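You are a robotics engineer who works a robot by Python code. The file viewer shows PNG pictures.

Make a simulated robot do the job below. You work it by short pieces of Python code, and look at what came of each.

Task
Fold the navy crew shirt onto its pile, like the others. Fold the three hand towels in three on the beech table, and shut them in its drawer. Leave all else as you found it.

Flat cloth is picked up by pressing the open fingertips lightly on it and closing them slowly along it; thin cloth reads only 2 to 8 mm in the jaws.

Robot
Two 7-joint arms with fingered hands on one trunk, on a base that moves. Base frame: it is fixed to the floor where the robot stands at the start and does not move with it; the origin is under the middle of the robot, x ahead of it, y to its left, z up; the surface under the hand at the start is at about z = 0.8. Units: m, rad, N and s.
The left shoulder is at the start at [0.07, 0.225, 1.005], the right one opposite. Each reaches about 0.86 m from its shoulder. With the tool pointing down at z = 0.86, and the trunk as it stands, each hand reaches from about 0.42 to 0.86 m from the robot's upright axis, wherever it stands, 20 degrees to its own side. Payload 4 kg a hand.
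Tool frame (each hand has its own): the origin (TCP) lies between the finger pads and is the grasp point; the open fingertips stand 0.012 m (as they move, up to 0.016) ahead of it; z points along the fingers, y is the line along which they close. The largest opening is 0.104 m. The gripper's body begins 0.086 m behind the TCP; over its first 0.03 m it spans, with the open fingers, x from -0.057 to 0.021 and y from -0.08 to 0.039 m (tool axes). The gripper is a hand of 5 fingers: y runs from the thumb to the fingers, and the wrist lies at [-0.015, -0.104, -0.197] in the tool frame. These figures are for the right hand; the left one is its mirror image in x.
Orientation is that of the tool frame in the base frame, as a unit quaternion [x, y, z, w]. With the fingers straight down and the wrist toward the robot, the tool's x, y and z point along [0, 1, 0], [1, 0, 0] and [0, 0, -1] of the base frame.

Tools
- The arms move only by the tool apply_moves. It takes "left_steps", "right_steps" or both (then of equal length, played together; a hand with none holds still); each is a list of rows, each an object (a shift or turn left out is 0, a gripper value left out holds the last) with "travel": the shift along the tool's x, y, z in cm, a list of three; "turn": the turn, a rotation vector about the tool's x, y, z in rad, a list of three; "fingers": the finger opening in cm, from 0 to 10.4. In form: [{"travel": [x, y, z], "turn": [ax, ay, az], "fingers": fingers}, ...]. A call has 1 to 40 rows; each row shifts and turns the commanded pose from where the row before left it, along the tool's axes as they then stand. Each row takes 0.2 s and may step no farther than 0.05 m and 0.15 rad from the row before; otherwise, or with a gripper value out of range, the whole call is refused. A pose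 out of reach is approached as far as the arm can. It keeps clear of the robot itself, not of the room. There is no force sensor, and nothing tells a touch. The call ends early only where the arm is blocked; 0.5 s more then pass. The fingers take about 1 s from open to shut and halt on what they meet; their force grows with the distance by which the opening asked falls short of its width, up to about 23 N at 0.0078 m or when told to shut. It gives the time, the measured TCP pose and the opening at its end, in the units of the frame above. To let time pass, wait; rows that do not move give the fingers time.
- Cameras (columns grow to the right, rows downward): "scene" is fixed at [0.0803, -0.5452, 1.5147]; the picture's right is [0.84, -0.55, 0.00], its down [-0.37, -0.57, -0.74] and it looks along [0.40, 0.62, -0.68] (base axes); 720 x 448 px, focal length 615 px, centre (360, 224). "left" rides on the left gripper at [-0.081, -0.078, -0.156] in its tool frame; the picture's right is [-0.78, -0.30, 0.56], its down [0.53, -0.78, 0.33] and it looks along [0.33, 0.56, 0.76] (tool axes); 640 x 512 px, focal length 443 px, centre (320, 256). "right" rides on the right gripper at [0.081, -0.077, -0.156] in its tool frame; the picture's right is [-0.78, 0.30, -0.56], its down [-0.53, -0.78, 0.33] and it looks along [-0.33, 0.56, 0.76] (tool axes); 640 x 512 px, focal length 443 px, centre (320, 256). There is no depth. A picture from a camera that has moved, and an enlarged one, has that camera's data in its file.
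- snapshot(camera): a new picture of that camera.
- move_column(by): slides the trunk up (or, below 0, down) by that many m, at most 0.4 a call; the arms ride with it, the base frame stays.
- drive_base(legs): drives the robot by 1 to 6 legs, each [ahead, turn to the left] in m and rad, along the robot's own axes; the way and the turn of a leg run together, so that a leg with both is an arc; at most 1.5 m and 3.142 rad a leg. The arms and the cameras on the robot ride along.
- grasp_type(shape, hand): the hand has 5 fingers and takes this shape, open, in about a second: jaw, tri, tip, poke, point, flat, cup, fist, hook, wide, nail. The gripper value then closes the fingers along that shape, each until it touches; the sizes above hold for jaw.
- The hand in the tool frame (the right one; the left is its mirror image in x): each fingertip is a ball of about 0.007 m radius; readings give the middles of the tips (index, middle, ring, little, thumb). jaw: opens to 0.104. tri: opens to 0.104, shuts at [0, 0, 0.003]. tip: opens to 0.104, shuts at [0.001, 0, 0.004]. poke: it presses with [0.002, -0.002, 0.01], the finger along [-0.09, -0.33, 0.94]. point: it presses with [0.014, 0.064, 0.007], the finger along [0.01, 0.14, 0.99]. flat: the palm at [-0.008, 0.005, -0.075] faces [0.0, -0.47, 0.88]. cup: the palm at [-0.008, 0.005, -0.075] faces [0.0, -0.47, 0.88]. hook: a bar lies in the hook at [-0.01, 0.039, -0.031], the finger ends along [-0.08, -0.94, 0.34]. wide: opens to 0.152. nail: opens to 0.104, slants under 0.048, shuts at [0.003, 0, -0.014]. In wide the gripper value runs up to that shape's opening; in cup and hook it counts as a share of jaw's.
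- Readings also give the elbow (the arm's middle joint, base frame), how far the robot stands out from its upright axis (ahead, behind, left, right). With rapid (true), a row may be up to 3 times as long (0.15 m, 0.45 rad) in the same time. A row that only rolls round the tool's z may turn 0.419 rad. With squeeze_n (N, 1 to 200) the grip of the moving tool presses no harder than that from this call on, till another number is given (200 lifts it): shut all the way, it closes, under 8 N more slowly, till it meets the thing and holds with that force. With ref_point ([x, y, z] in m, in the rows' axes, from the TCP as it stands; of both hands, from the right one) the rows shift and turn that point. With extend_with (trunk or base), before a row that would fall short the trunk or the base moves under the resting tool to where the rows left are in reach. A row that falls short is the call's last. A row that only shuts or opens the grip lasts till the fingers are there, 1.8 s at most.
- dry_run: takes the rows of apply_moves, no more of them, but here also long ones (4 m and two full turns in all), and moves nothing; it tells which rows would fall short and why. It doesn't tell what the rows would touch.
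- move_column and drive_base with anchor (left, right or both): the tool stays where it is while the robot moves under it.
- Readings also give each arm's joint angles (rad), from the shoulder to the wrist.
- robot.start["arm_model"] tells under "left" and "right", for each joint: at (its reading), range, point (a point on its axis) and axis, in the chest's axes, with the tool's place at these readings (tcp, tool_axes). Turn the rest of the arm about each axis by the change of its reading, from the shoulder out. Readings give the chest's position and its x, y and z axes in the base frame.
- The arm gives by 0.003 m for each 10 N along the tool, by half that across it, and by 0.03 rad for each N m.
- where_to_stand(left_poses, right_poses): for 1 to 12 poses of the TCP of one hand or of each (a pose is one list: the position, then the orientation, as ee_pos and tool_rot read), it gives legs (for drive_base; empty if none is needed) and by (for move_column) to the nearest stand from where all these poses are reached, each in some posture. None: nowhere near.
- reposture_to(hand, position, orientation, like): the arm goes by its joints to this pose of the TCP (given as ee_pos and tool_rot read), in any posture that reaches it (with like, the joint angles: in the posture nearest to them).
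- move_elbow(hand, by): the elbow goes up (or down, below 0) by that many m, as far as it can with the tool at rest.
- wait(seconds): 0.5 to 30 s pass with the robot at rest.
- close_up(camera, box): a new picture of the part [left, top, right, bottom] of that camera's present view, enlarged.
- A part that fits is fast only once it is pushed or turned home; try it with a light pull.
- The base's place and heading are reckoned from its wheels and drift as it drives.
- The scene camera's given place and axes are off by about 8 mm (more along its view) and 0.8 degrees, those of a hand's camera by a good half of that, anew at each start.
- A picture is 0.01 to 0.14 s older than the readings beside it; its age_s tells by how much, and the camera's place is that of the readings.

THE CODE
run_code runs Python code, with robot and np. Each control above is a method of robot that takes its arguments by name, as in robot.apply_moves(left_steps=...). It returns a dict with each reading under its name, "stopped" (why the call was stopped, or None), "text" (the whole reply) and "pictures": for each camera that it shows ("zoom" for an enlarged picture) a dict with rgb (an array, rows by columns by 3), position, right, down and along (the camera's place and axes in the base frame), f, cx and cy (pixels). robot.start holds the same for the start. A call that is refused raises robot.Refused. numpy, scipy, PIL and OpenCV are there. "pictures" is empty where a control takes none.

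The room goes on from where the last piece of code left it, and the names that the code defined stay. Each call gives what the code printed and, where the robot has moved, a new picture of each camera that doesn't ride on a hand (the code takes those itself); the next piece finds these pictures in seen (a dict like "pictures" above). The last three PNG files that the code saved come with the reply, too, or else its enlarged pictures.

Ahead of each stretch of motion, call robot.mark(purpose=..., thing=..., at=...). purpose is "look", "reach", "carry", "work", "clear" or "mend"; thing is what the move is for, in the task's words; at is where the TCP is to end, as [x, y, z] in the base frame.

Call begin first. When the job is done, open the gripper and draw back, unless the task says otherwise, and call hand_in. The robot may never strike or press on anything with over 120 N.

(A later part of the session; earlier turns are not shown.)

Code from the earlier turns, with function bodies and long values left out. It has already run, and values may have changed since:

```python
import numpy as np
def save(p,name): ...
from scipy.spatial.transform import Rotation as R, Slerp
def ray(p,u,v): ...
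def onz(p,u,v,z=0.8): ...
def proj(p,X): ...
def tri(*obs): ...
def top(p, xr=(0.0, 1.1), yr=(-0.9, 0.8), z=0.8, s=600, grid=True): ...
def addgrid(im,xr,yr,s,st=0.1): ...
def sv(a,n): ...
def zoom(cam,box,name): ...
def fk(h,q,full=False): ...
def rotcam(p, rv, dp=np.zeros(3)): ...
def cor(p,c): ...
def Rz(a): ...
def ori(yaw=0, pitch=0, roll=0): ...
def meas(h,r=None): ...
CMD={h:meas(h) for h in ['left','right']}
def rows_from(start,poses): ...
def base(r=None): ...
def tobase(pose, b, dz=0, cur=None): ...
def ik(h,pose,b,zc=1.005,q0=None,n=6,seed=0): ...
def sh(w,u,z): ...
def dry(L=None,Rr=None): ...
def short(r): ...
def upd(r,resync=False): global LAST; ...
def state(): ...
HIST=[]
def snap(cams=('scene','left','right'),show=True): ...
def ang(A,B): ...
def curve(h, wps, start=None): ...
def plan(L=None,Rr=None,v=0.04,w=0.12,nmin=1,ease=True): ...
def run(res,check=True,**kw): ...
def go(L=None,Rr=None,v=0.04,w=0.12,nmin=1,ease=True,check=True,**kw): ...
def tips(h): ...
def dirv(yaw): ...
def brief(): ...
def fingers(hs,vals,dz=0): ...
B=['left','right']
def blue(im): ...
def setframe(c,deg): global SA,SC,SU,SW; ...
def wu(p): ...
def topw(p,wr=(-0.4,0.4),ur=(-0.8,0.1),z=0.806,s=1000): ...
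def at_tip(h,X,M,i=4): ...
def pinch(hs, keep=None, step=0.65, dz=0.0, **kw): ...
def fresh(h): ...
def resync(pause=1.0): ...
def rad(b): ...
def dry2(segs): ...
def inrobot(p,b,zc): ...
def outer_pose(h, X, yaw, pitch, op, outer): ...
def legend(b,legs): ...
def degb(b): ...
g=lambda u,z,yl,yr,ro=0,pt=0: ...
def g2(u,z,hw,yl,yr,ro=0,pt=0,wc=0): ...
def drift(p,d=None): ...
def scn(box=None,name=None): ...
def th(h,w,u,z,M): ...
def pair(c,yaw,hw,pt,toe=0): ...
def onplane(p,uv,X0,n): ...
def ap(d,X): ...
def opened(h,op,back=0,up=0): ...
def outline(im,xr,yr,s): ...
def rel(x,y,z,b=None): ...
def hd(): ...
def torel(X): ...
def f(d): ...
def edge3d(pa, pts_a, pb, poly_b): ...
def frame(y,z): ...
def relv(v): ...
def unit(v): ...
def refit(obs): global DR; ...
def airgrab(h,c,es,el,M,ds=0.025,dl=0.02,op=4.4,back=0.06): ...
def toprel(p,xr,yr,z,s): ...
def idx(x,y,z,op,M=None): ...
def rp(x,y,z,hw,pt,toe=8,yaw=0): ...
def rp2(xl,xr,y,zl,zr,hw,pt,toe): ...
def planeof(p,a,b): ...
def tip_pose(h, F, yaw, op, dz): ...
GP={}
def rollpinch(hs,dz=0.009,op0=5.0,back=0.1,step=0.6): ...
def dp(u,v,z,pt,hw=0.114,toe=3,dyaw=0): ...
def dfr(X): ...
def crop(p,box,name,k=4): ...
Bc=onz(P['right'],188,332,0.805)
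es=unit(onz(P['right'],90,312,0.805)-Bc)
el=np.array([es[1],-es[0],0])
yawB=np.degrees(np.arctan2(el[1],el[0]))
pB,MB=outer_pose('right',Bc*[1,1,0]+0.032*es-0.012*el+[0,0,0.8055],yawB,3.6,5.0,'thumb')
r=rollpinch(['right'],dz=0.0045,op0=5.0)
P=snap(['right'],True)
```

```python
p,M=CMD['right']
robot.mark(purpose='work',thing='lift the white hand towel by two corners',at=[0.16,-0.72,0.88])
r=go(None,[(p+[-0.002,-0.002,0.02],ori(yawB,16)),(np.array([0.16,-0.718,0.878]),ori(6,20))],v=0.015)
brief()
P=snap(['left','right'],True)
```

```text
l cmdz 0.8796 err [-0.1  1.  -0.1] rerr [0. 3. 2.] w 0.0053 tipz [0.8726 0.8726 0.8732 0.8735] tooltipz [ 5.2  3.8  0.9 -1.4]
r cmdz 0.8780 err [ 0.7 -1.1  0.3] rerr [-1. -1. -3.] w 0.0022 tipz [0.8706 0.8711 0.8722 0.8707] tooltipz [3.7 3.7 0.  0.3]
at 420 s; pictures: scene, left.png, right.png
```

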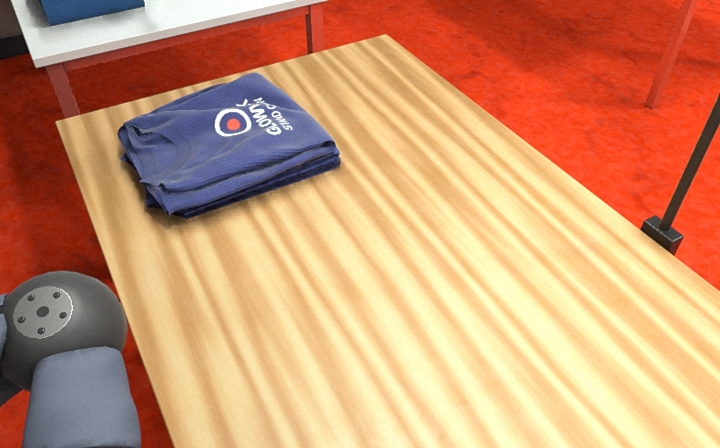

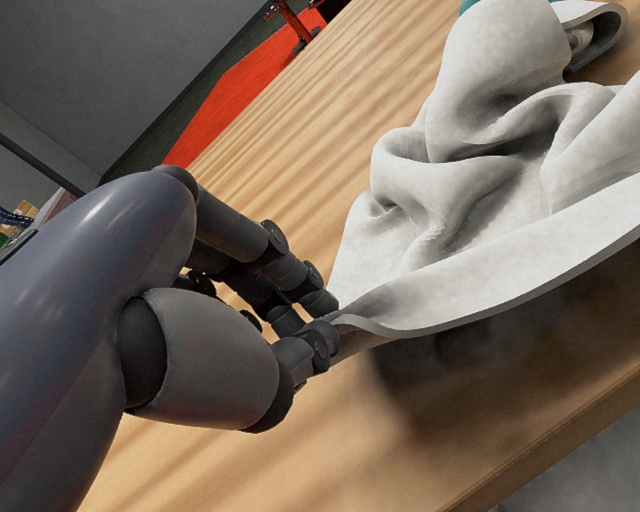

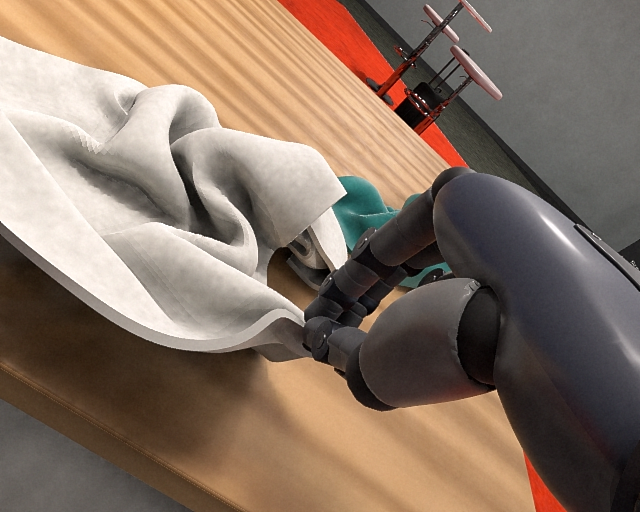

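```python
wp=[pair([0.18,-0.618,0.96],-5,0.113,22,9),pair([0.19,-0.635,1.10],-14,0.116,30,8)]
robot.mark(purpose='work',thing='lift the white hand towel by two corners',at=[0.135,-0.72,1.30])
r=go([w[0] for w in wp],[w[1] for w in wp],v=0.025)
brief()
P=snap(['left','right'],True)
```

```text
l cmdz 1.1000 err [-0.2  0.8 -0.3] rerr [-3.  3.  0.] w 0.0053 tipz [1.0956 1.0948 1.0941 1.0932] tooltipz [ 5.2  3.8  0.9 -1.1]
r cmdz 1.1000 err [-0.2 -1.   0.4] rerr [ 0.  1. -1.] w 0.0000 tipz [1.0915 1.0916 1.0942 1.1031] tooltipz [ 1.1  2.8  1.2 -4.3]
at 424 s; pictures: scene, left.png, right.png
```

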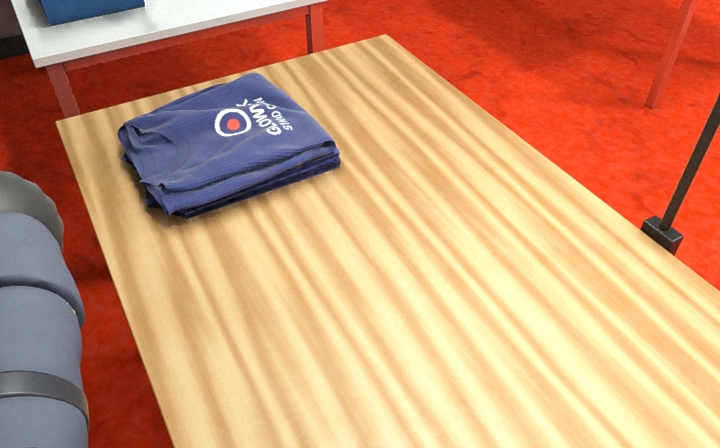

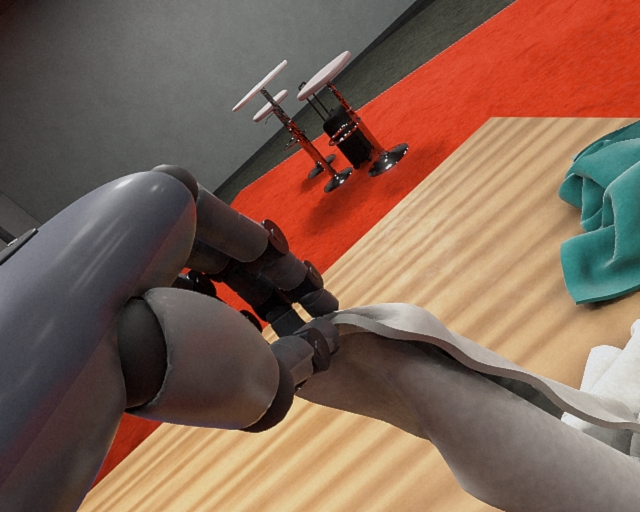

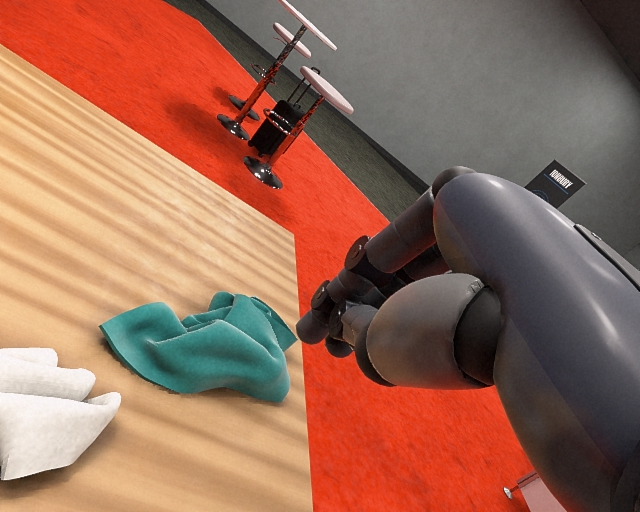

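```python
print(torel(CMD['left'][0]),torel(CMD['right'][0]))
for i in range(50,72):
    if i<len(HIST):
        print(i,{c:(np.round(p['position'],2).tolist(),np.round(p['along'],2).tolist()) for c,p in HIST[i].items() if c!='scene' and isinstance(p,dict)})
```

```text
[0.653 0.224 1.1  ] [0.751 0.014 1.1  ]
50 {'left': ([0.61, -0.61, 0.97], [0.7, 0.08, -0.71])}
51 {'left': ([0.39, -0.47, 1.33], [0.93, -0.31, -0.2]), 'right': ([0.16, -0.68, 1.11], [0.96, -0.22, -0.14])}
52 {'left': ([0.25, -0.21, 1.33], [0.97, 0.14, -0.19]), 'right': ([0.13, -0.5, 1.11], [0.96, 0.22, -0.14])}
53 {'left': ([0.31, -0.13, 1.38], [0.27, -0.94, -0.19]), 'right': ([0.16, -0.6, 1.09], [0.84, 0.55, -0.03])}
54 {'right': ([0.43, -0.51, 1.37], [0.15, 0.63, -0.76])}
55 {'left': ([0.31, -0.06, 1.38], [0.57, -0.78, -0.26]), 'right': ([0.26, -0.32, 1.39], [0.91, -0.3, -0.28])}
56 {'left': ([0.37, -0.08, 1.33], [0.37, -0.61, -0.7]), 'right': ([0.25, -0.31, 1.41], [0.93, -0.24, -0.26])}
57 {'left': ([0.36, -0.11, 1.32], [0.37, -0.61, -0.7]), 'right': ([0.29, -0.49, 1.41], [0.63, 0.72, -0.29])}
58 {'left': ([0.43, -0.16, 1.31], [0.06, -0.7, -0.71]), 'right': ([0.29, -0.49, 1.41], [0.63, 0.72, -0.29])}
59 {'left': ([0.42, -0.18, 1.27], [0.06, -0.7, -0.71])}
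60 {'left': ([0.39, -0.26, 1.36], [0.98, 0.16, -0.15]), 'right': ([0.39, -0.36, 1.36], [0.96, -0.24, -0.14])}
61 {'left': ([0.21, -0.26, 1.12], [0.6, 0.23, -0.77]), 'right': ([0.2, -0.34, 1.12], [0.58, -0.28, -0.76])}
62 {'left': ([0.18, -0.26, 1.11], [0.44, 0.26, -0.86]), 'right': ([0.18, -0.34, 1.11], [0.42, -0.29, -0.86])}
63 {'left': ([0.48, -0.3, 1.0], [-0.1, 0.36, -0.93]), 'right': ([0.48, -0.34, 1.0], [-0.12, -0.34, -0.93])}
64 {'left': ([0.48, -0.3, 1.0], [-0.1, 0.36, -0.93]), 'right': ([0.48, -0.34, 1.0], [-0.12, -0.34, -0.93])}
65 {'left': ([0.48, -0.29, 1.0], [-0.1, 0.36, -0.93]), 'right': ([0.47, -0.34, 1.0], [-0.12, -0.35, -0.93])}
66 {'left': ([0.51, -0.28, 1.02], [0.54, 0.28, -0.79]), 'right': ([0.51, -0.36, 1.02], [0.52, -0.32, -0.79])}
67 {'left': ([0.53, -0.28, 0.97], [0.56, 0.28, -0.78]), 'right': ([0.53, -0.36, 0.97], [0.54, -0.33, -0.78])}
68 {'left': ([0.52, -0.28, 0.97], [0.57, 0.28, -0.77]), 'right': ([0.51, -0.36, 0.97], [0.54, -0.33, -0.78])}
69 {'left': ([0.39, -0.27, 1.06], [0.74, 0.24, -0.63]), 'right': ([0.39, -0.36, 1.06], [0.71, -0.3, -0.63])}
70 {'left': ([0.48, -0.29, 0.97], [0.64, -0.04, -0.77])}
71 {'left': ([0.46, -0.28, 0.97], [0.64, -0.05, -0.76])}
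at 424 s; pictures: none, as the robot has not moved
```

```python
psi=-30;f_=dirv(psi);l_=dirv(psi+90)
Mg=frame(f_,unit(l_*1+f_*0.0+[0,0,-0.15]))
Lw=[(np.array([0.175,-0.585,1.255]),ori(-32,42))]
Rw=[(np.array([0.13,-0.80,1.06]),frame(dirv(-20)+[0,0,0.3],unit(dirv(60)*0.6+[0,0,-0.6]+dirv(-20)*0.3)),4.0),(np.array([0.085,-0.775,1.01]),Mg,5.5)]
robot.mark(purpose='mend',thing='hanging corner of the white hand towel',at=list(Rw[-1][0]))
r=go(Lw,Rw,v=0.035,w=0.14)
state()
P=snap(['left','right'],True)
```

```text
left pos [ 0.176  -0.5849  1.2551] err [1.  0.1 0.1] rerr [-0.002  0.003  0.005] w 0.0053 q [ 2.17  0.64 -1.65  1.73  0.78 -1.3   1.31] elb [0.059, -0.164, 1.262]
right pos [ 0.0852 -0.7761  1.0105] err [ 0.2 -1.1  0.5] rerr [-0.005 -0.001 -0.002] w 0.0539 q [ 1.06  0.44 -0.75  1.05  2.05 -0.8   0.33] elb [-0.388, -0.778, 0.972]
base [-0.4303, -0.2854, -0.681] chest [-0.4301, -0.2882, 1.1083] t 427.7
at 429 s; pictures: scene, left.png, right.png
```

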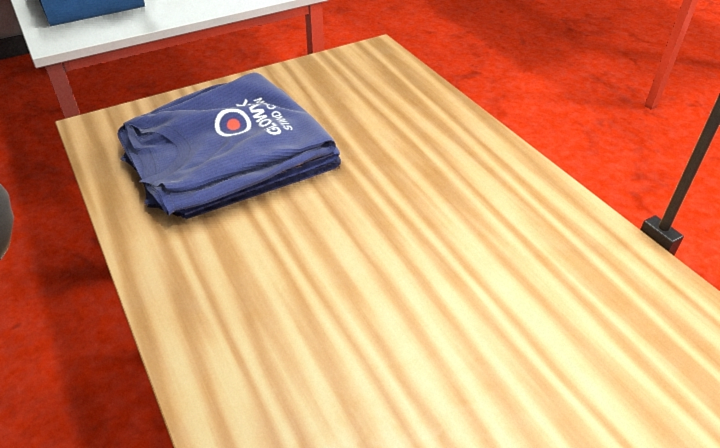

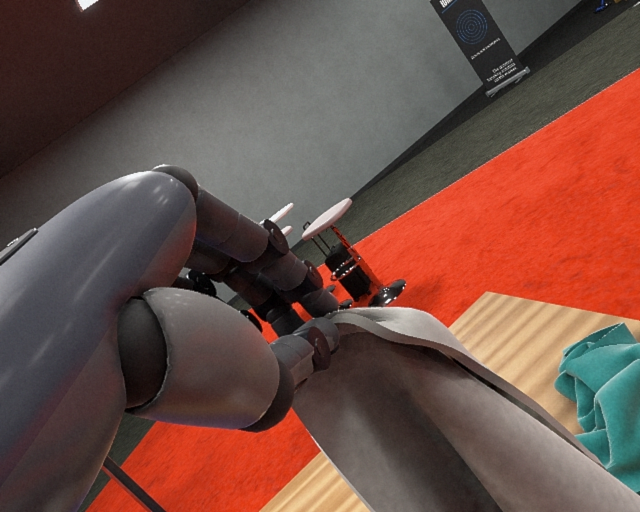

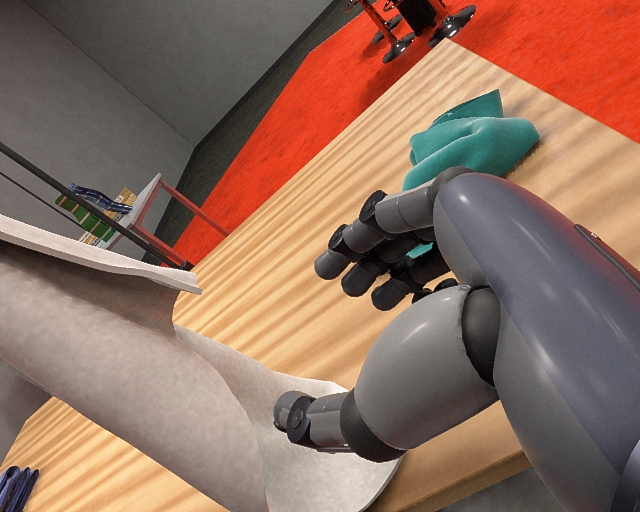

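```python
Pa=P
zr=zoom('right',[0,190,240,382],'zr.png')
o,d=ray(P['right'],200,291);print(o,d)
G=meas('left')[0]
for t in np.arange(0.14,0.34,0.02):
    X=o+t*d/np.linalg.norm(d);print(round(t,2),np.round(X,3),round(np.linalg.norm(X-G),3),np.round(proj(P['left'],X)))
print(edge3d(P['right'],[(2,228),(60,245),(120,265)],P['left'],[(440,350),(500,385),(550,423),(600,463)]))
```

```text
[-0.0525 -0.8598  1.1139] [ 0.78251618  0.54966989 -0.2924576 ]
0.14 [ 0.057 -0.783  1.073] 0.294 [1174.  401.]
0.16 [ 0.073 -0.772  1.067] 0.285 [1078.  419.]
0.18 [ 0.088 -0.761  1.061] 0.276 [996. 434.]
0.2 [ 0.104 -0.75   1.055] 0.269 [927. 447.]
0.22 [ 0.12  -0.739  1.05 ] 0.263 [866. 458.]
0.24 [ 0.135 -0.728  1.044] 0.258 [814. 468.]
0.26 [ 0.151 -0.717  1.038] 0.255 [768. 477.]
0.28 [ 0.167 -0.706  1.032] 0.254 [726. 484.]
0.3 [ 0.182 -0.695  1.026] 0.254 [690. 491.]
0.32 [ 0.198 -0.684  1.02 ] 0.256 [657. 497.]
[(array([ 0.18813561, -0.64908236,  1.13574295]), np.float64(0.3671243383167451)), (array([ 0.19312153, -0.65702514,  1.10628597]), np.float64(0.5163752000252427)), (array([ 0.19729465, -0.66585709,  1.07131678]), np.float64(0.757663051171368))]
at 431 s; pictures: zr.png
```

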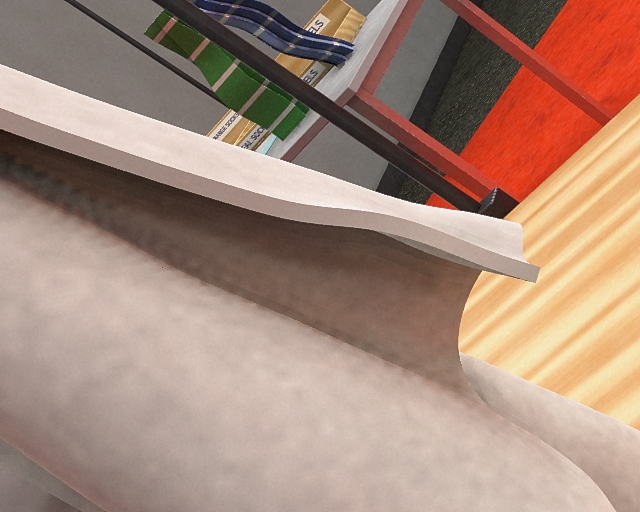

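```python
c=np.array([0.194,-0.687,1.022]);es=unit([0.04,0.37,0.93]);el=unit([0.80,0.51,-0.25]);el=unit(el-es*(el@es))
Mg=frame(np.cross(el,es),el)
G=c+0.03*es+0.022*el+0.006*Mg[:,1]
robot.mark(purpose='mend',thing='hanging corner of the white hand towel',at=list(G))
r=go(None,[(G-0.065*el,Mg,4.4)],v=0.03,w=0.14)
state()
P=snap(['left','right'],True);Pb=P
```

```text
left pos [ 0.1764 -0.5843  1.254 ] err [ 1.4  0.7 -1. ] rerr [-0.002  0.003  0.005] w 0.0053 q [ 2.16  0.64 -1.65  1.73  0.78 -1.3   1.31] elb [0.059, -0.163, 1.262]
right pos [ 0.1641 -0.7033  1.0629] err [ 0.5 -0.2  0.9] rerr [-0.002  0.001  0.001] w 0.0439 q [ 1.03  0.28 -0.82  1.4   0.58 -0.46  1.49] elb [-0.348, -0.745, 0.957]
base [-0.4303, -0.2854, -0.681] chest [-0.4299, -0.2879, 1.1091] t 433.1
at 434 s; pictures: scene, left.png, right.png
```

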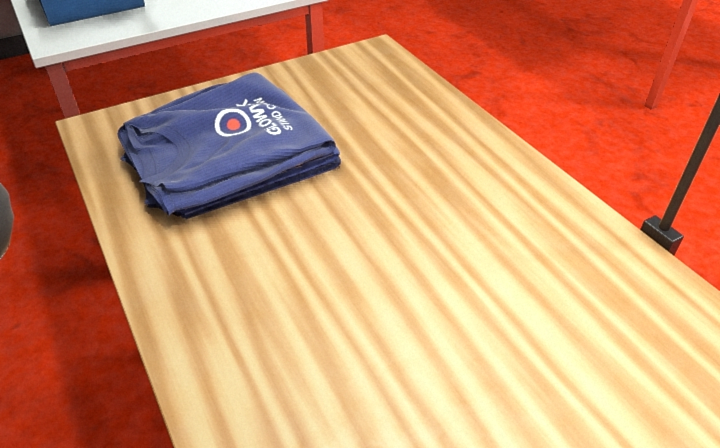

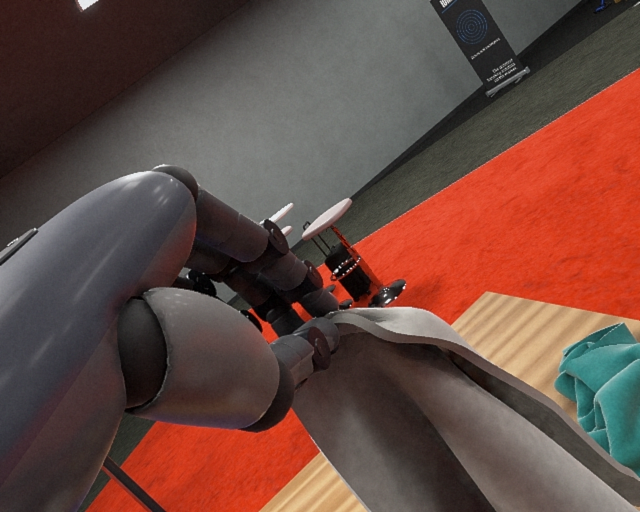

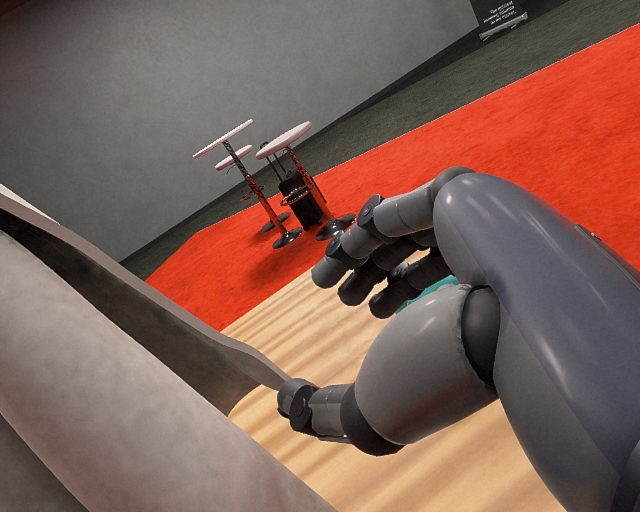

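```python
zl=zoom('left',[420,320,640,512],'zl.png');zr=zoom('right',[100,250,340,442],'zr.png')
E=edge3d(P['right'],[(2,203),(60,234),(130,280),(175,310),(220,338),(255,355),(280,376)],P['left'],[(440,344),(500,378),(560,412),(600,447),(638,481),(700,535)])
p,M=CMD['right']
for X,e in E: print(np.round(X,3),round(e,1),np.round(M.T@(X-p),3),np.round(proj(P['left'],X)))
print(np.round(proj(P['right'],c)))
```

```text
[ 0.178 -0.642  1.171] 0.3 [ 0.125 -0.008  0.017] [506. 381.]
[ 0.18  -0.649  1.153] 0.4 [ 0.105 -0.007  0.02 ] [532. 396.]
[ 0.179 -0.658  1.124] 0.3 [ 0.075 -0.008  0.021] [572. 423.]
[ 0.182 -0.663  1.103] 0.3 [ 0.054 -0.008  0.026] [593. 441.]
[ 0.188 -0.67   1.079] 0.2 [ 0.029 -0.007  0.033] [612. 457.]
[ 0.198 -0.676  1.057] 0.2 [ 0.007 -0.002  0.043] [621. 466.]
[ 0.198 -0.68   1.039] 0.6 [-0.011 -0.004  0.046] [638. 482.]
[312. 395.]
at 436 s; pictures: zl.png, zr.png
```

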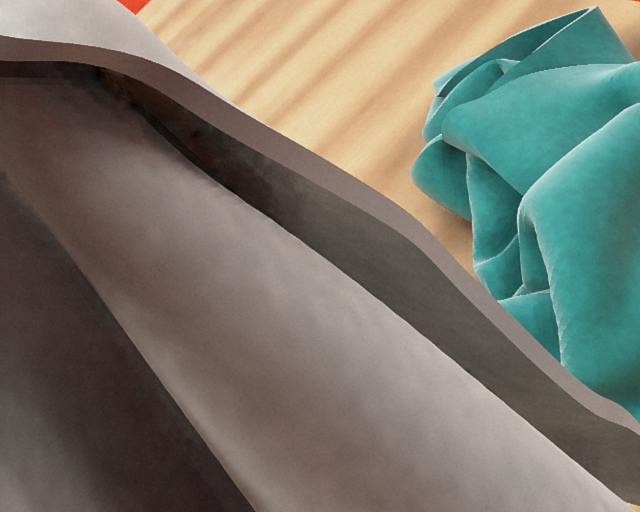

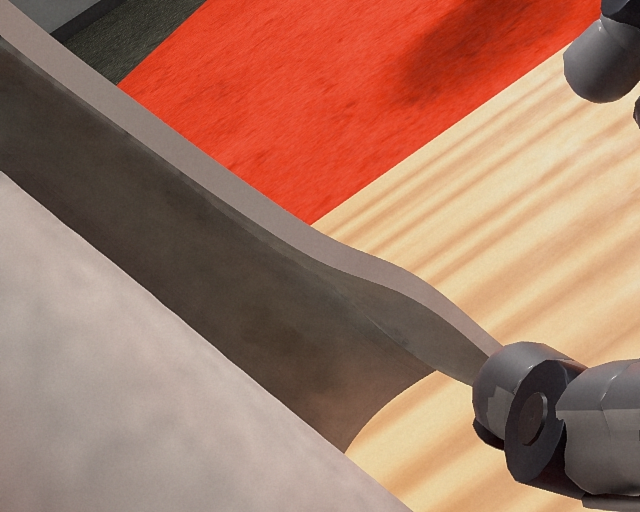

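```python
p,M=CMD['right']
G=p+M@[0.004,0.0,0.069]
r=go(None,[(G,M,4.0)],v=0.02)
zoom('right',[200,220,420,440],'z1.png')
r=run({'right':[(G,M,f) for f in [2.6,1.3,0.0]]+[(G,M,None)]},check=False)
zoom('right',[200,220,420,440],'z2.png');brief()
```

```text
l cmdz 1.2550 err [ 1.2  0.3 -1. ] rerr [-2.  3.  5.] w 0.0053 tipz [1.253  1.2514 1.2493 1.2471] tooltipz [5.2 3.8 0.9 0. ]
r cmdz 1.0489 err [ 0.2 -1.3 -0.2] rerr [2. 1. 1.] w 0.0081 tipz [1.0488 1.0336 1.0182 1.0401] tooltipz [2.1 2.6 0.3 0.3]
at 441 s; pictures: scene, z1.png, z2.png
```

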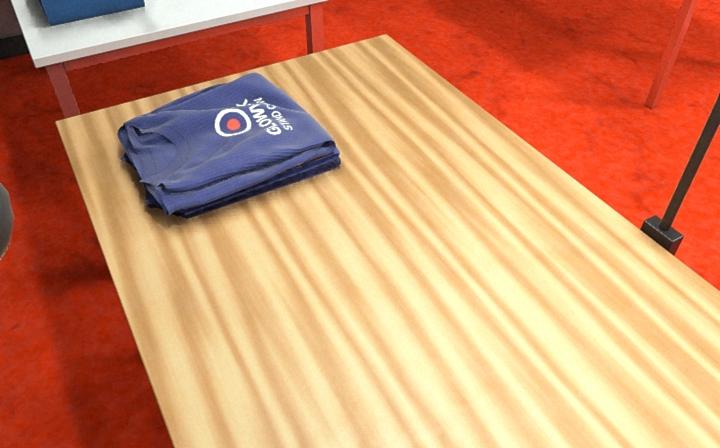

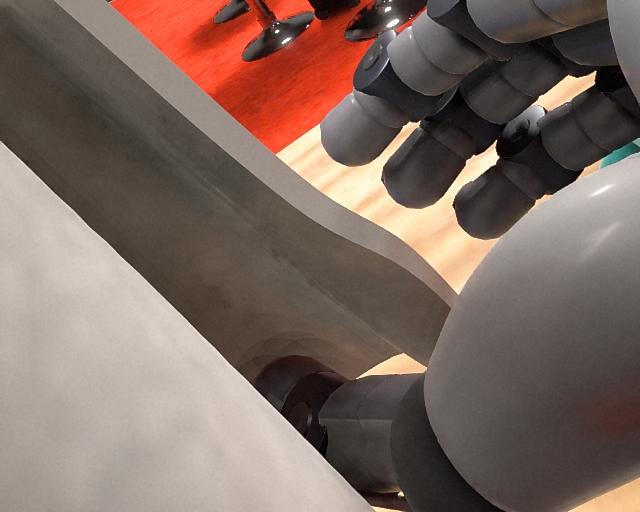

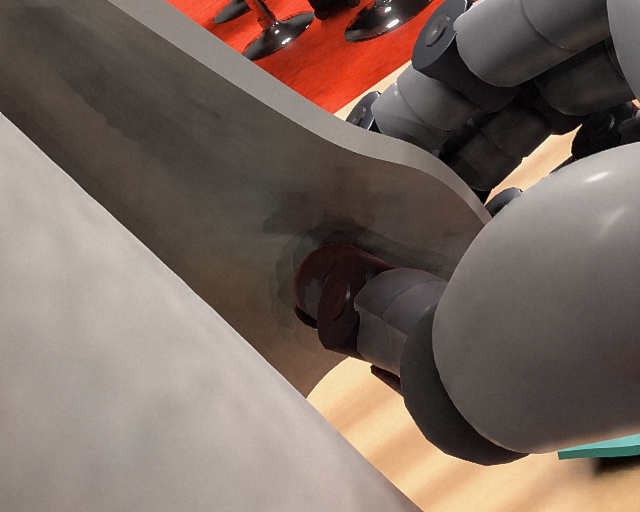

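```python
from scipy.spatial.transform import Slerp
def spread(hold,other,tgt,rmid=None,n=5):
    pH,MHh=CMD[hold];pO,MO=CMD[other];TH=tgt[B.index(hold)];TO=tgt[B.index(other)]
    d0=pO-pH;d1=TO[0]-TH[0];r0,r1=np.linalg.norm(d0),np.linalg.norm(d1)
    ax=unit(np.cross(d0,d1));an=np.arccos(d0@d1/r0/r1)
    sH=Slerp([0,1],R.from_matrix([MHh,TH[1]]));sO=Slerp([0,1],R.from_matrix([MO,TO[1]]))
    W={hold:[],other:[]}
    for t in np.arange(1,n+1)/n:
        a=pH+(TH[0]-pH)*t;rr=r0+(r1-r0)*t-0.012*np.sin(np.pi*t)
        W[hold].append((a,sH(t).as_matrix()));W[other].append((a+R.from_rotvec(ax*an*t).apply(unit(d0))*rr,sO(t).as_matrix()))
    return W
tgt=rp(0.70,0.0,1.30,0.114,48,8)
W=spread('left','right',tgt)
for a,b_ in zip(W['left'],W['right']):
    cl=a[0]+a[1]@[-0.081,-0.078,-0.156];cr=b_[0]+b_[1]@[0.081,-0.077,-0.156];print(np.round(b_[0],3),round(np.linalg.norm(cl-cr),3))
robot.mark(purpose='work',thing='spread the white hand towel',at=list(tgt[1][0]))
r=go(W['left'],W['right'],v=0.03)
state()
P=snap(['left','right'],True)
```

```text
[ 0.178 -0.715  1.081] 0.181
[ 0.138 -0.755  1.123] 0.156
[ 0.101 -0.786  1.175] 0.136
[ 0.068 -0.806  1.234] 0.123
[ 0.042 -0.815  1.3  ] 0.114
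left pos [ 0.1864 -0.6373  1.2995] err [ 1.1  0.2 -0.5] rerr [0.001 0.003 0.007] w 0.0051 q [ 2.13  0.61 -1.6   1.54  0.8  -0.93  1.13] elb [0.061, -0.175, 1.256]
right pos [ 0.0416 -0.8157  1.3   ] err [-0.2 -1.   0. ] rerr [-0.002 -0.001 -0.002] w 0.0042 q [ 1.74  0.51 -1.03  1.53  0.61 -1.16  0.82] elb [-0.386, -0.803, 1.17]
base [-0.4303, -0.2854, -0.681] chest [-0.4302, -0.2881, 1.1082] t 444.2
at 445 s; pictures: scene, left.png, right.png
```

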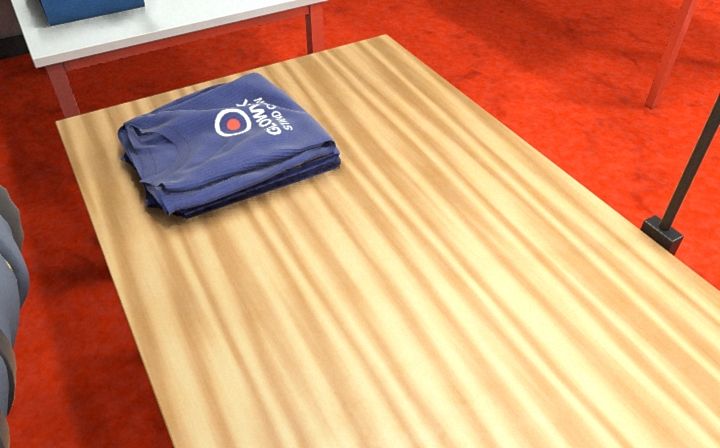

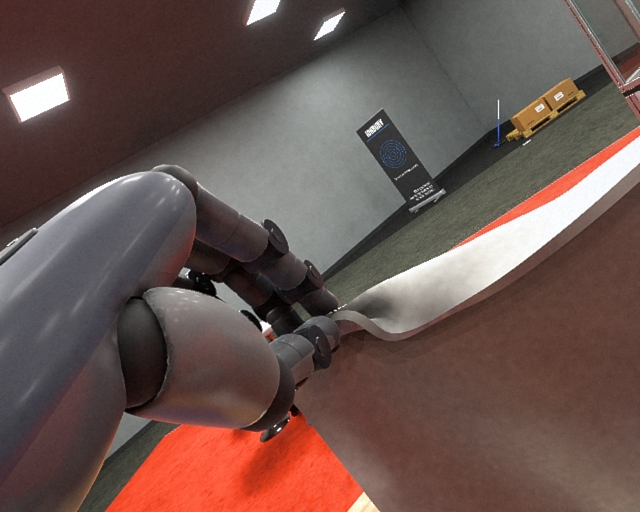

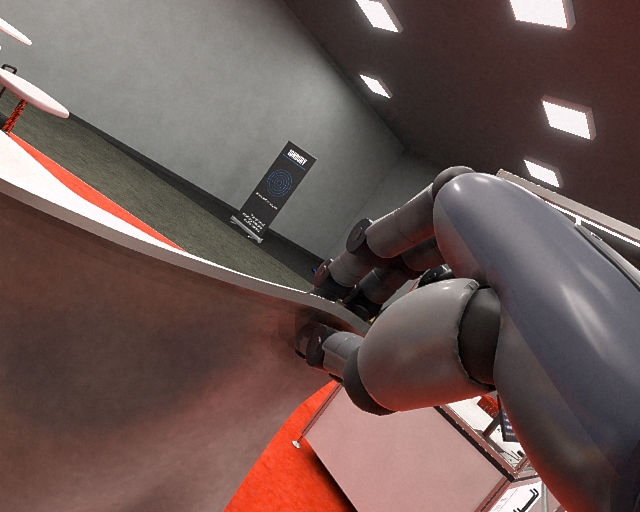

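```python
robot.mark(purpose='carry',thing='white hand towel to the free part of the table',at=[0.52,-0.36,1.30])
r=upd(robot.drive_base(legs=[[0,0.655],[0.25,0]]));print(r['stopped'])
resync(0.5);state()
P=snap(['left','right'],True)
```

```text
None
left pos [ 0.5235 -0.2213  1.2999] err [0. 0. 0.] rerr [-0. -0. -0.] w 0.005 q [ 2.13  0.61 -1.6   1.54  0.8  -0.93  1.13] elb [0.152, 0.079, 1.256]
right pos [ 0.5118 -0.4517  1.3   ] err [0. 0. 0.] rerr [-0.  0. -0.] w 0.0032 q [ 1.74  0.51 -1.03  1.53  0.61 -1.16  0.82] elb [0.16, -0.693, 1.169]
base [-0.1803, -0.3026, -0.063] chest [-0.1779, -0.3026, 1.1081] t 449.9
at 453 s; pictures: scene, left.png, right.png
```

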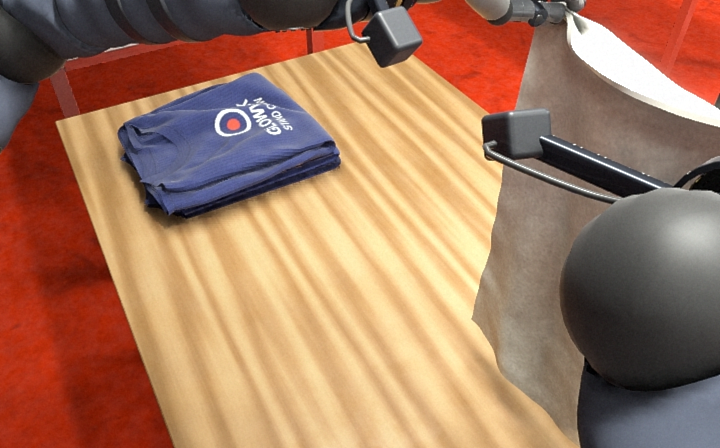

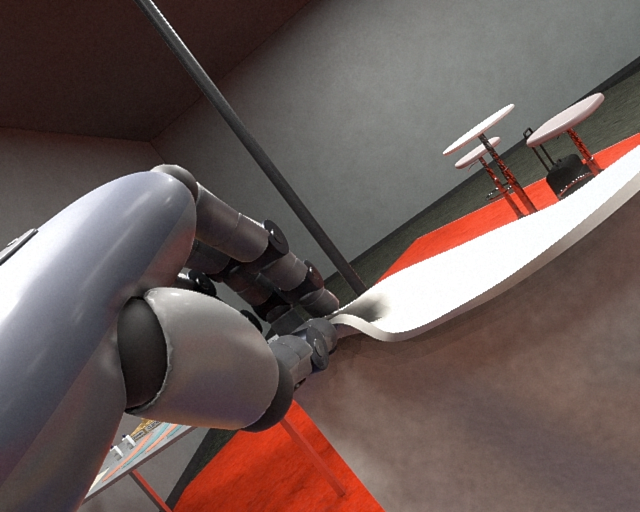

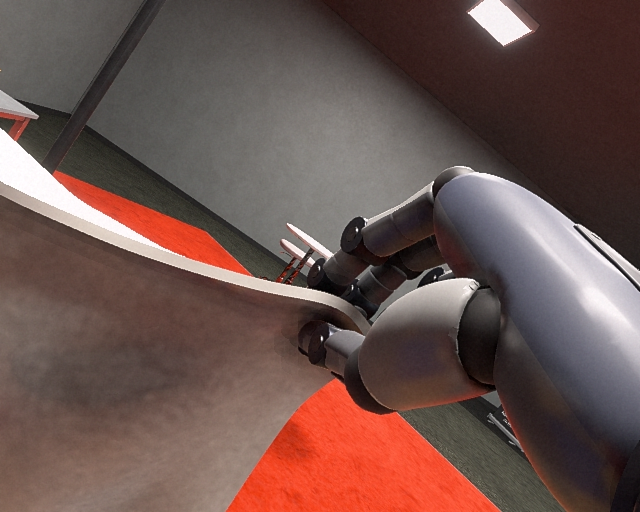

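```python
S0=drift(seen['scene'])
print(np.round(proj(S0,meas('left')[0])), np.round(proj(S0,meas('left')[0]+meas('left')[1]@[-0.081,-0.078,-0.156])))
for xr in (0.68,0.70,0.72): print([np.round(torel(onplane(S0,uv,rel(xr,0,0),relv([1,0,0]))),3) for uv in [(473,319),(497,370),(580,446),(535,27)]])
S=scn([460,0,660,125],'zs.png');zoom('left',[220,240,440,440],'zl.png')
```

```text
[544.  23.] [396.  51.]
[array([0.68 , 0.122, 0.94 ]), array([0.68 , 0.068, 0.905]), array([ 0.68 , -0.057,  0.934]), array([0.68 , 0.117, 1.304])]
[array([0.7  , 0.141, 0.906]), array([0.7  , 0.085, 0.869]), array([ 0.7  , -0.048,  0.9  ]), array([0.7  , 0.136, 1.292])]
[array([0.72 , 0.161, 0.873]), array([0.72 , 0.101, 0.833]), array([ 0.72 , -0.038,  0.866]), array([0.72 , 0.156, 1.279])]
at 455 s; pictures: zs.png, zl.png
```

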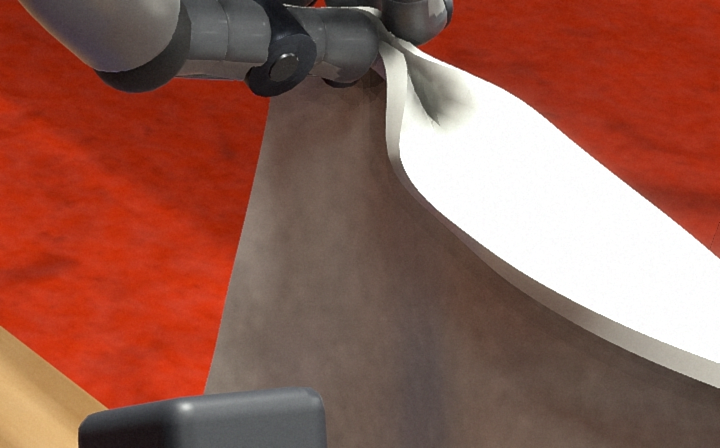

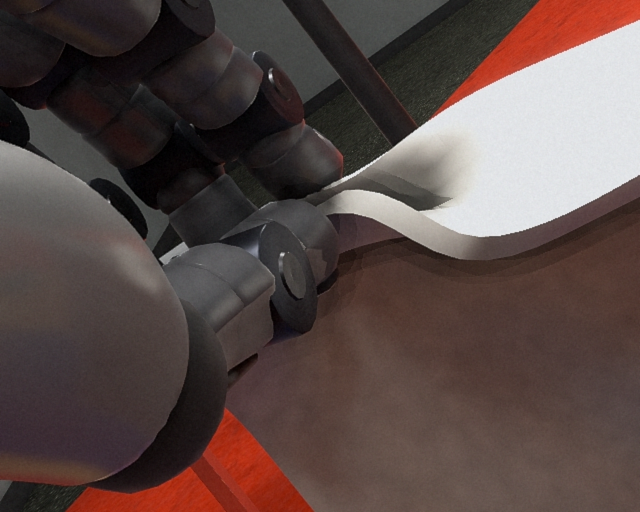

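```python
hwW=0.114
path=[(0.80,1.298,51),(0.838,1.278,52),(0.835,1.235,50),(0.72,1.14,38),(0.58,1.03,18),(0.47,0.965,0),(0.414,0.945,-12)]
wp=[rp(x,0.0,z,hwW,pt,8) for x,z,pt in path]
robot.mark(purpose='work',thing='lay the white hand towel flat',at=list(rel(0.414,0,0.945)))
r=go([w[0] for w in wp[:2]],[w[1] for w in wp[:2]],v=0.02)
if r: r=go([w[0] for w in wp[2:]],[w[1] for w in wp[2:]],v=0.028)
state()
P=snap(['left','right'],True)
```

```text
left pos [ 0.2402 -0.2157  0.946 ] err [ 0.1 -0.8  1. ] rerr [-0.001  0.007  0.   ] w 0.0022 q [ 1.88  0.77 -1.72  2.27  1.37 -1.39  1.39] elb [0.154, 0.12, 1.184]
right pos [ 0.2261 -0.4405  0.9454] err [0.4 1.9 0.4] rerr [-0.003 -0.003  0.003] w 0.0013 q [ 1.38  0.74 -1.17  2.29  1.2  -1.77  1.29] elb [0.12, -0.753, 1.067]
base [-0.1804, -0.3026, -0.063] chest [-0.179, -0.3024, 1.109] t 464.5
at 465 s; pictures: scene, left.png, right.png
```

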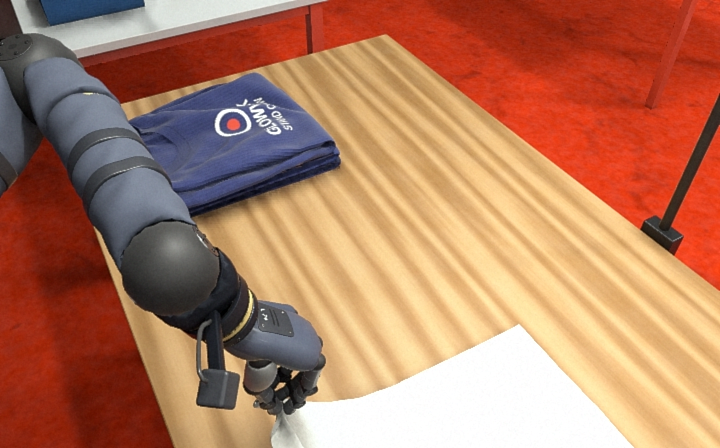

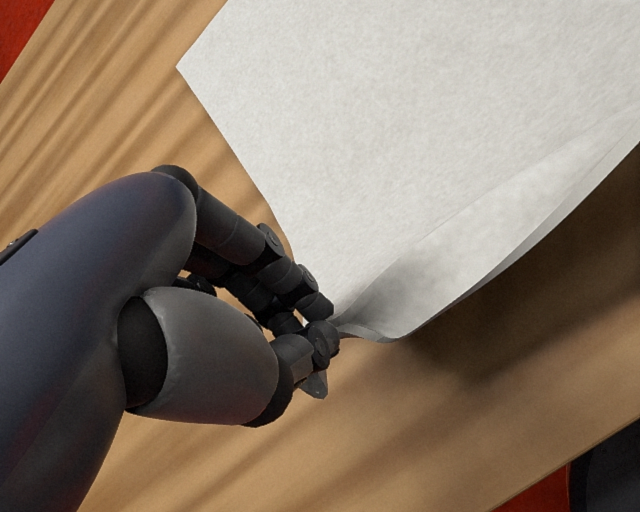

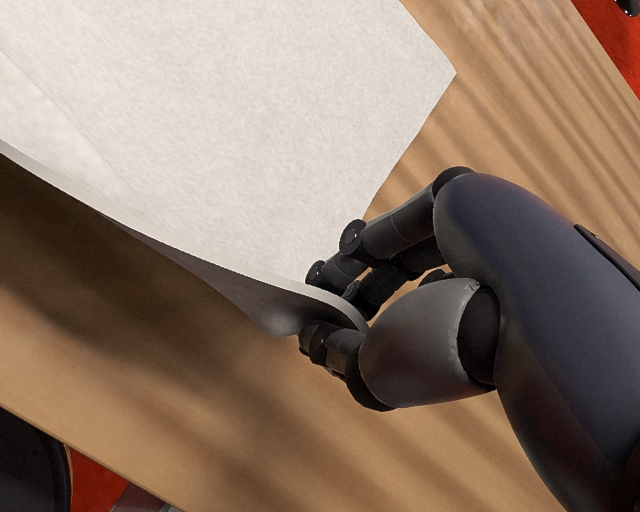

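```python
for h,pts in (('left',[(176,67),(227,1),(225,135),(270,205)]),('right',[(456,72),(402,1),(410,140),(365,213)])):
    for uv in pts: print(h,uv,np.round(torel(onz(P[h],*uv,0.804)),4))
print('table edge',[np.round(torel(onz(P[h],*uv,0.8)),3) for h,uv in (('left',(492,510)),('left',(638,419)),('right',(2,407)),('right',(185,510)))])
S0=drift(seen['scene']);print(torel(onz(S0,519,324,0.804)))
```

```text
left (176, 67) [0.802 0.151 0.804]
left (227, 1) [0.805 0.064 0.804]
left (225, 135) [0.68  0.148 0.804]
left (270, 205) [0.583 0.15  0.804]
right (456, 72) [ 0.793 -0.148  0.804]
right (402, 1) [ 0.799 -0.055  0.804]
right (410, 140) [ 0.675 -0.147  0.804]
right (365, 213) [ 0.577 -0.15   0.804]
table edge [array([0.304, 0.141, 0.8  ]), array([0.306, 0.039, 0.8  ]), array([ 0.314, -0.035,  0.8  ]), array([ 0.317, -0.16 ,  0.8  ])]
[0.813 0.162 0.804]
at 465 s; pictures: none, as the robot has not moved
```

```python
xn=0.479;xe=0.628;yc=0.0
path=[(xn-0.015,0.943,-16),(xn+0.05,0.913,-26),(xe-0.045,0.868,-38),(xe-0.027,0.832,-46)]
wp=[rp(x,yc,z,hwW,pt,8) for x,z,pt in path]
robot.mark(purpose='work',thing='fold the near third of the white hand towel',at=list(rel(xe-0.027,0,0.832)))
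r=go([w[0] for w in wp],[w[1] for w in wp],v=0.025)
brief()
P=snap(['left','right'],True)
```

```text
l cmdz 0.8320 err [-1.  -0.6  0.5] rerr [ 1.  2. -2.] w 0.0021 tipz [0.8117 0.8187 0.8226 0.8271] tooltipz [ 4.8  2.3  1.1 -0.8]
r cmdz 0.8320 err [0.7 2.4 0.2] rerr [-2. -0. -1.] w 0.0009 tipz [0.8154 0.8185 0.8239 0.8263] tooltipz [4.  3.5 0.1 0.8]
at 468 s; pictures: scene, left.png, right.png
```

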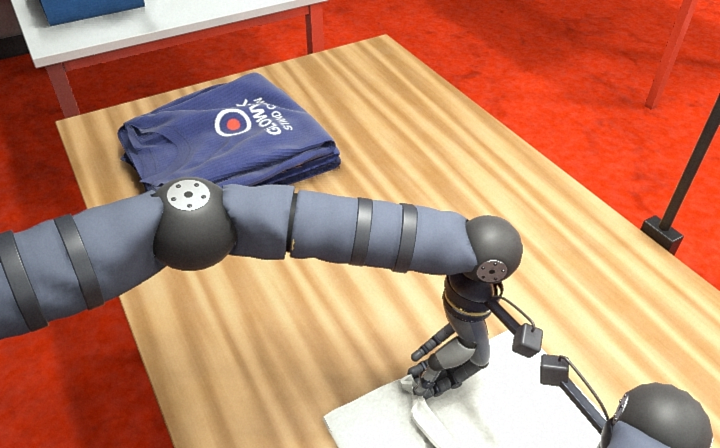

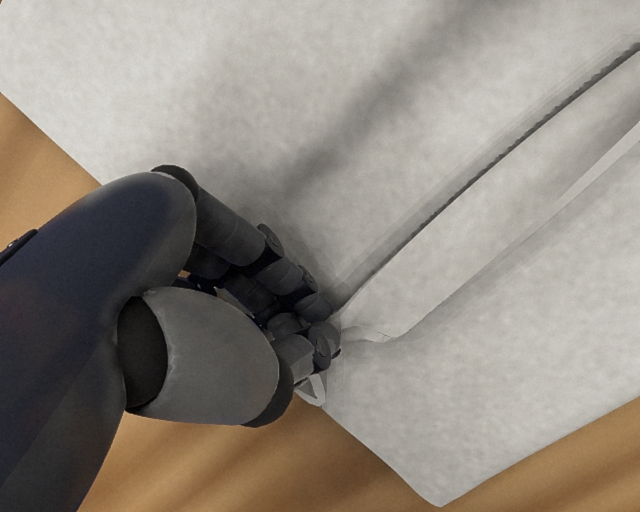

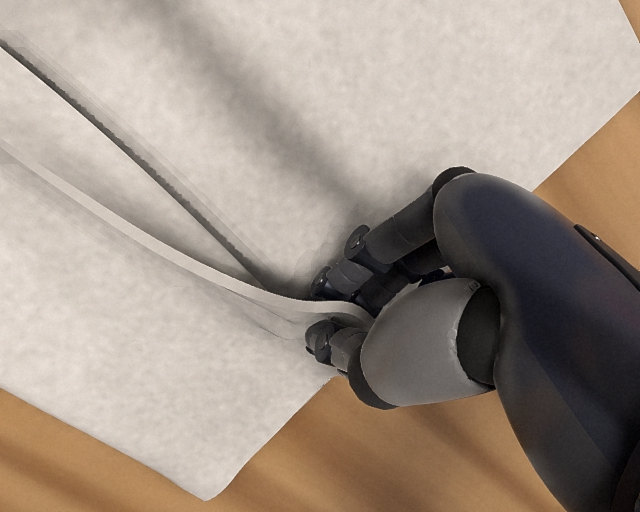

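```python
for h,pts in (('left',[(440,506),(638,396),(345,305),(638,48),(395,338),(638,125)]),('right',[(208,500),(2,388),(268,290),(2,42),(2,146)])):
    for uv in pts: print(h,uv,np.round(torel(onz(P[h],*uv,0.81)),4))
robot.mark(purpose='clear',thing='white hand towel',at=list(rel(0.595,0,0.84)))
W={h:[(CMD[h][0]-CMD[h][1][:,1]*0.0095,CMD[h][1],2.4)] for h in B}
r=go(W['left'],W['right'],nmin=2,ease=False)
brief()
P=snap(['left','right'],True)
```

```text
left (440, 506) [0.482 0.15  0.81 ]
left (638, 396) [0.482 0.038 0.81 ]
left (345, 305) [0.599 0.105 0.81 ]
left (638, 48) [ 0.601 -0.042  0.81 ]
left (395, 338) [0.572 0.099 0.81 ]
left (638, 125) [ 0.58  -0.027  0.81 ]
right (208, 500) [ 0.49  -0.147  0.81 ]
right (2, 388) [ 0.488 -0.033  0.81 ]
right (268, 290) [ 0.598 -0.087  0.81 ]
right (2, 42) [0.605 0.045 0.81 ]
right (2, 146) [0.576 0.026 0.81 ]
l cmdz 0.8388 err [-0.5 -0.2  0.8] rerr [1. 0. 1.] w 0.0232 tipz [0.8153 0.8158 0.8199 0.8463] tooltipz [4.3 4.  0.  2.7]
r cmdz 0.8388 err [0.5 2.  0.1] rerr [-3. -2. -0.] w 0.0249 tipz [0.8142 0.8145 0.8194 0.845 ] tooltipz [ 3.6  4.6 -0.3  3.4]
at 471 s; pictures: scene, left.png, right.png
```

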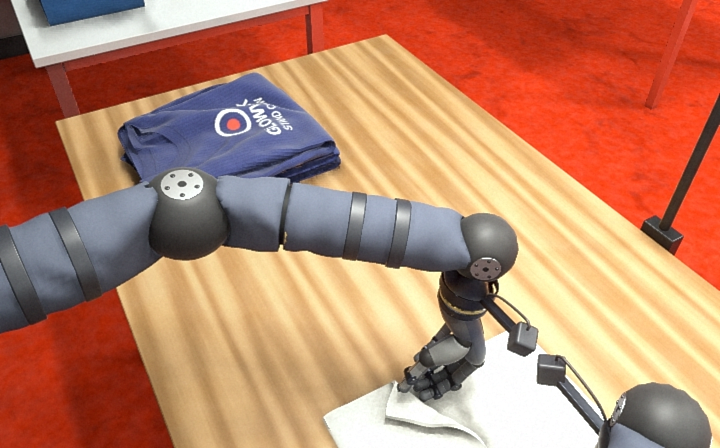

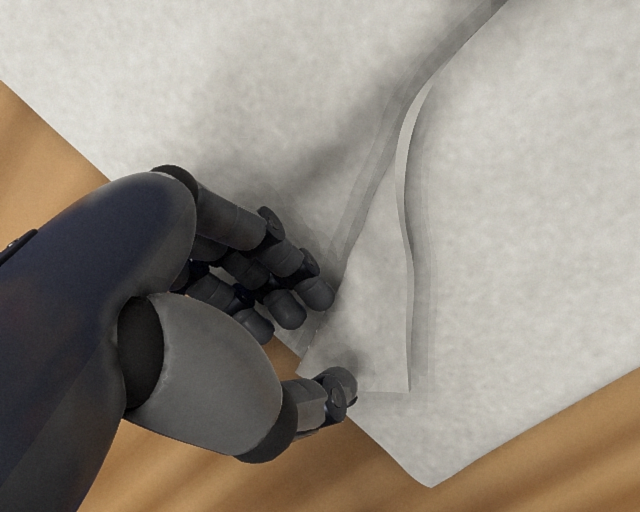

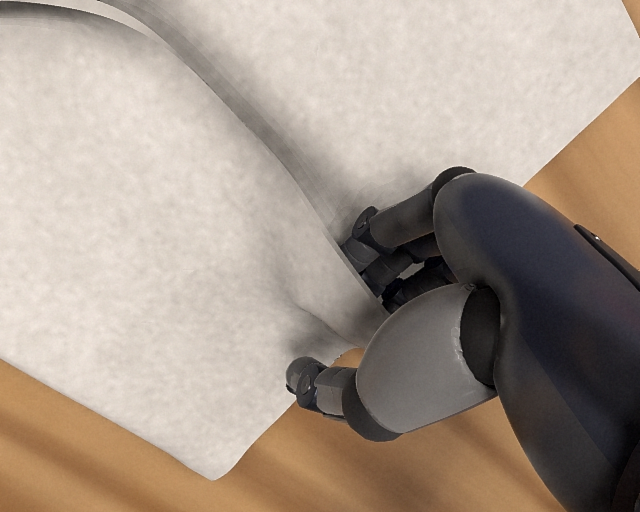

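```python
for uv in [(410,391),(411,260),(400,180),(420,100),(297,372),(335,285),(385,170)]: print(uv,[np.round(torel(onz(P['left'],*uv,z)),3) for z in (0.814,0.825)])
S=scn([340,360,500,448],'zs.png')
E=edge3d(P['right'],[(2,5),(60,6),(110,18),(160,42)],P['left'],[(410,391),(411,260),(400,180),(408,130),(430,85),(470,40)])
for X,e in E: print(np.round(torel(X),3),e)
print([np.round(torel(t),3) for t in tips('left')])
```

```text
(410, 391) [array([0.537, 0.115, 0.814]), array([0.543, 0.11 , 0.825])]
(411, 260) [array([0.587, 0.069, 0.814]), array([0.591, 0.066, 0.825])]
(400, 180) [array([0.617, 0.048, 0.814]), array([0.618, 0.047, 0.825])]
(420, 100) [array([0.635, 0.021, 0.814]), array([0.635, 0.022, 0.825])]
(297, 372) [array([0.581, 0.152, 0.814]), array([0.584, 0.145, 0.825])]
(335, 285) [array([0.602, 0.103, 0.814]), array([0.604, 0.098, 0.825])]
(385, 170) [array([0.624, 0.05 , 0.814]), array([0.625, 0.048, 0.825])]
[0.605 0.057 0.801] 0.12611083809568552
[0.619 0.045 0.796] 0.10496142928396482
[0.629 0.032 0.789] 0.12863315126183275
[0.638 0.002 0.851] 0.0780229613996875
[array([0.604, 0.107, 0.822]), array([0.606, 0.124, 0.823]), array([0.61 , 0.14 , 0.827]), array([0.622, 0.155, 0.834]), array([0.577, 0.118, 0.853])]
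at 471 s; pictures: zs.png
```

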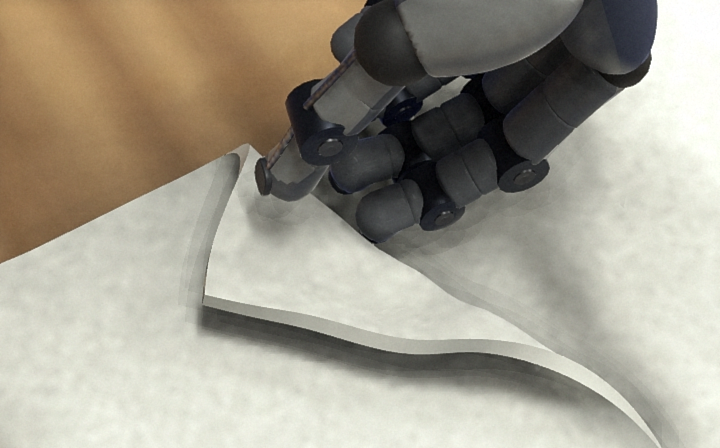

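```python
def fp(h,x,y,z,pt,op,yaw=0): return (*outer_pose(h,rel(x,y,z),hd()+yaw,pt,op,'fingers'),op)
L1=[fp('left',0.603,0.112,0.842,-42,3.0,-6),fp('left',0.555,0.10,0.847,-32,4.0,0),fp('left',0.528,0.09,0.832,-26,4.2,4),fp('left',0.525,0.088,0.8178,-25,4.2,5)]
a=rp(0.618,yc,0.8325,hwW,-39); a2=rp(0.65,yc,0.836,hwW,-30); b=rp(0.70,yc,0.856,0.116,-17,6); c=rp(0.76,yc,0.862,0.12,-3,4)
R1=[(*a[1],2.4),(*a2[1],2.4),(*b[1],3.5),(*c[1],5.0)]
robot.mark(purpose='mend',thing='dog-ear of the white hand towel',at=list(rel(0.65,0.12,0.825)))
r=go(L1,R1,v=0.025)
if r:
    P=snap(['left'],False);save(P['left'],'a.png')
    L2=[fp('left',0.58,0.10,0.8178,-23,4.2,5),fp('left',0.635,0.116,0.8178,-20,4.2,4),fp('left',0.675,0.126,0.822,-17,4.2,2),fp('left',0.73,0.126,0.848,-10,4.6,-1),(*c[0],5.0)]
    r=go(L2,None,v=0.02)
brief()
P=snap(['left','right'],True)
```

```text
l cmdz 0.8620 err [-0.2 -0.1 -0.5] rerr [-5.  3.  5.] w 0.0488 tipz [0.8492 0.8482 0.8524 0.8529] tooltipz [3.6 4.4 0.2 3.4]
r cmdz 0.8620 err [0.6 1.6 0.5] rerr [0. 1. 2.] w 0.0483 tipz [0.8505 0.8491 0.854  0.8541] tooltipz [ 3.3  4.7 -0.2  3.1]
at 478 s; pictures: scene, a.png, left.png, right.png
```

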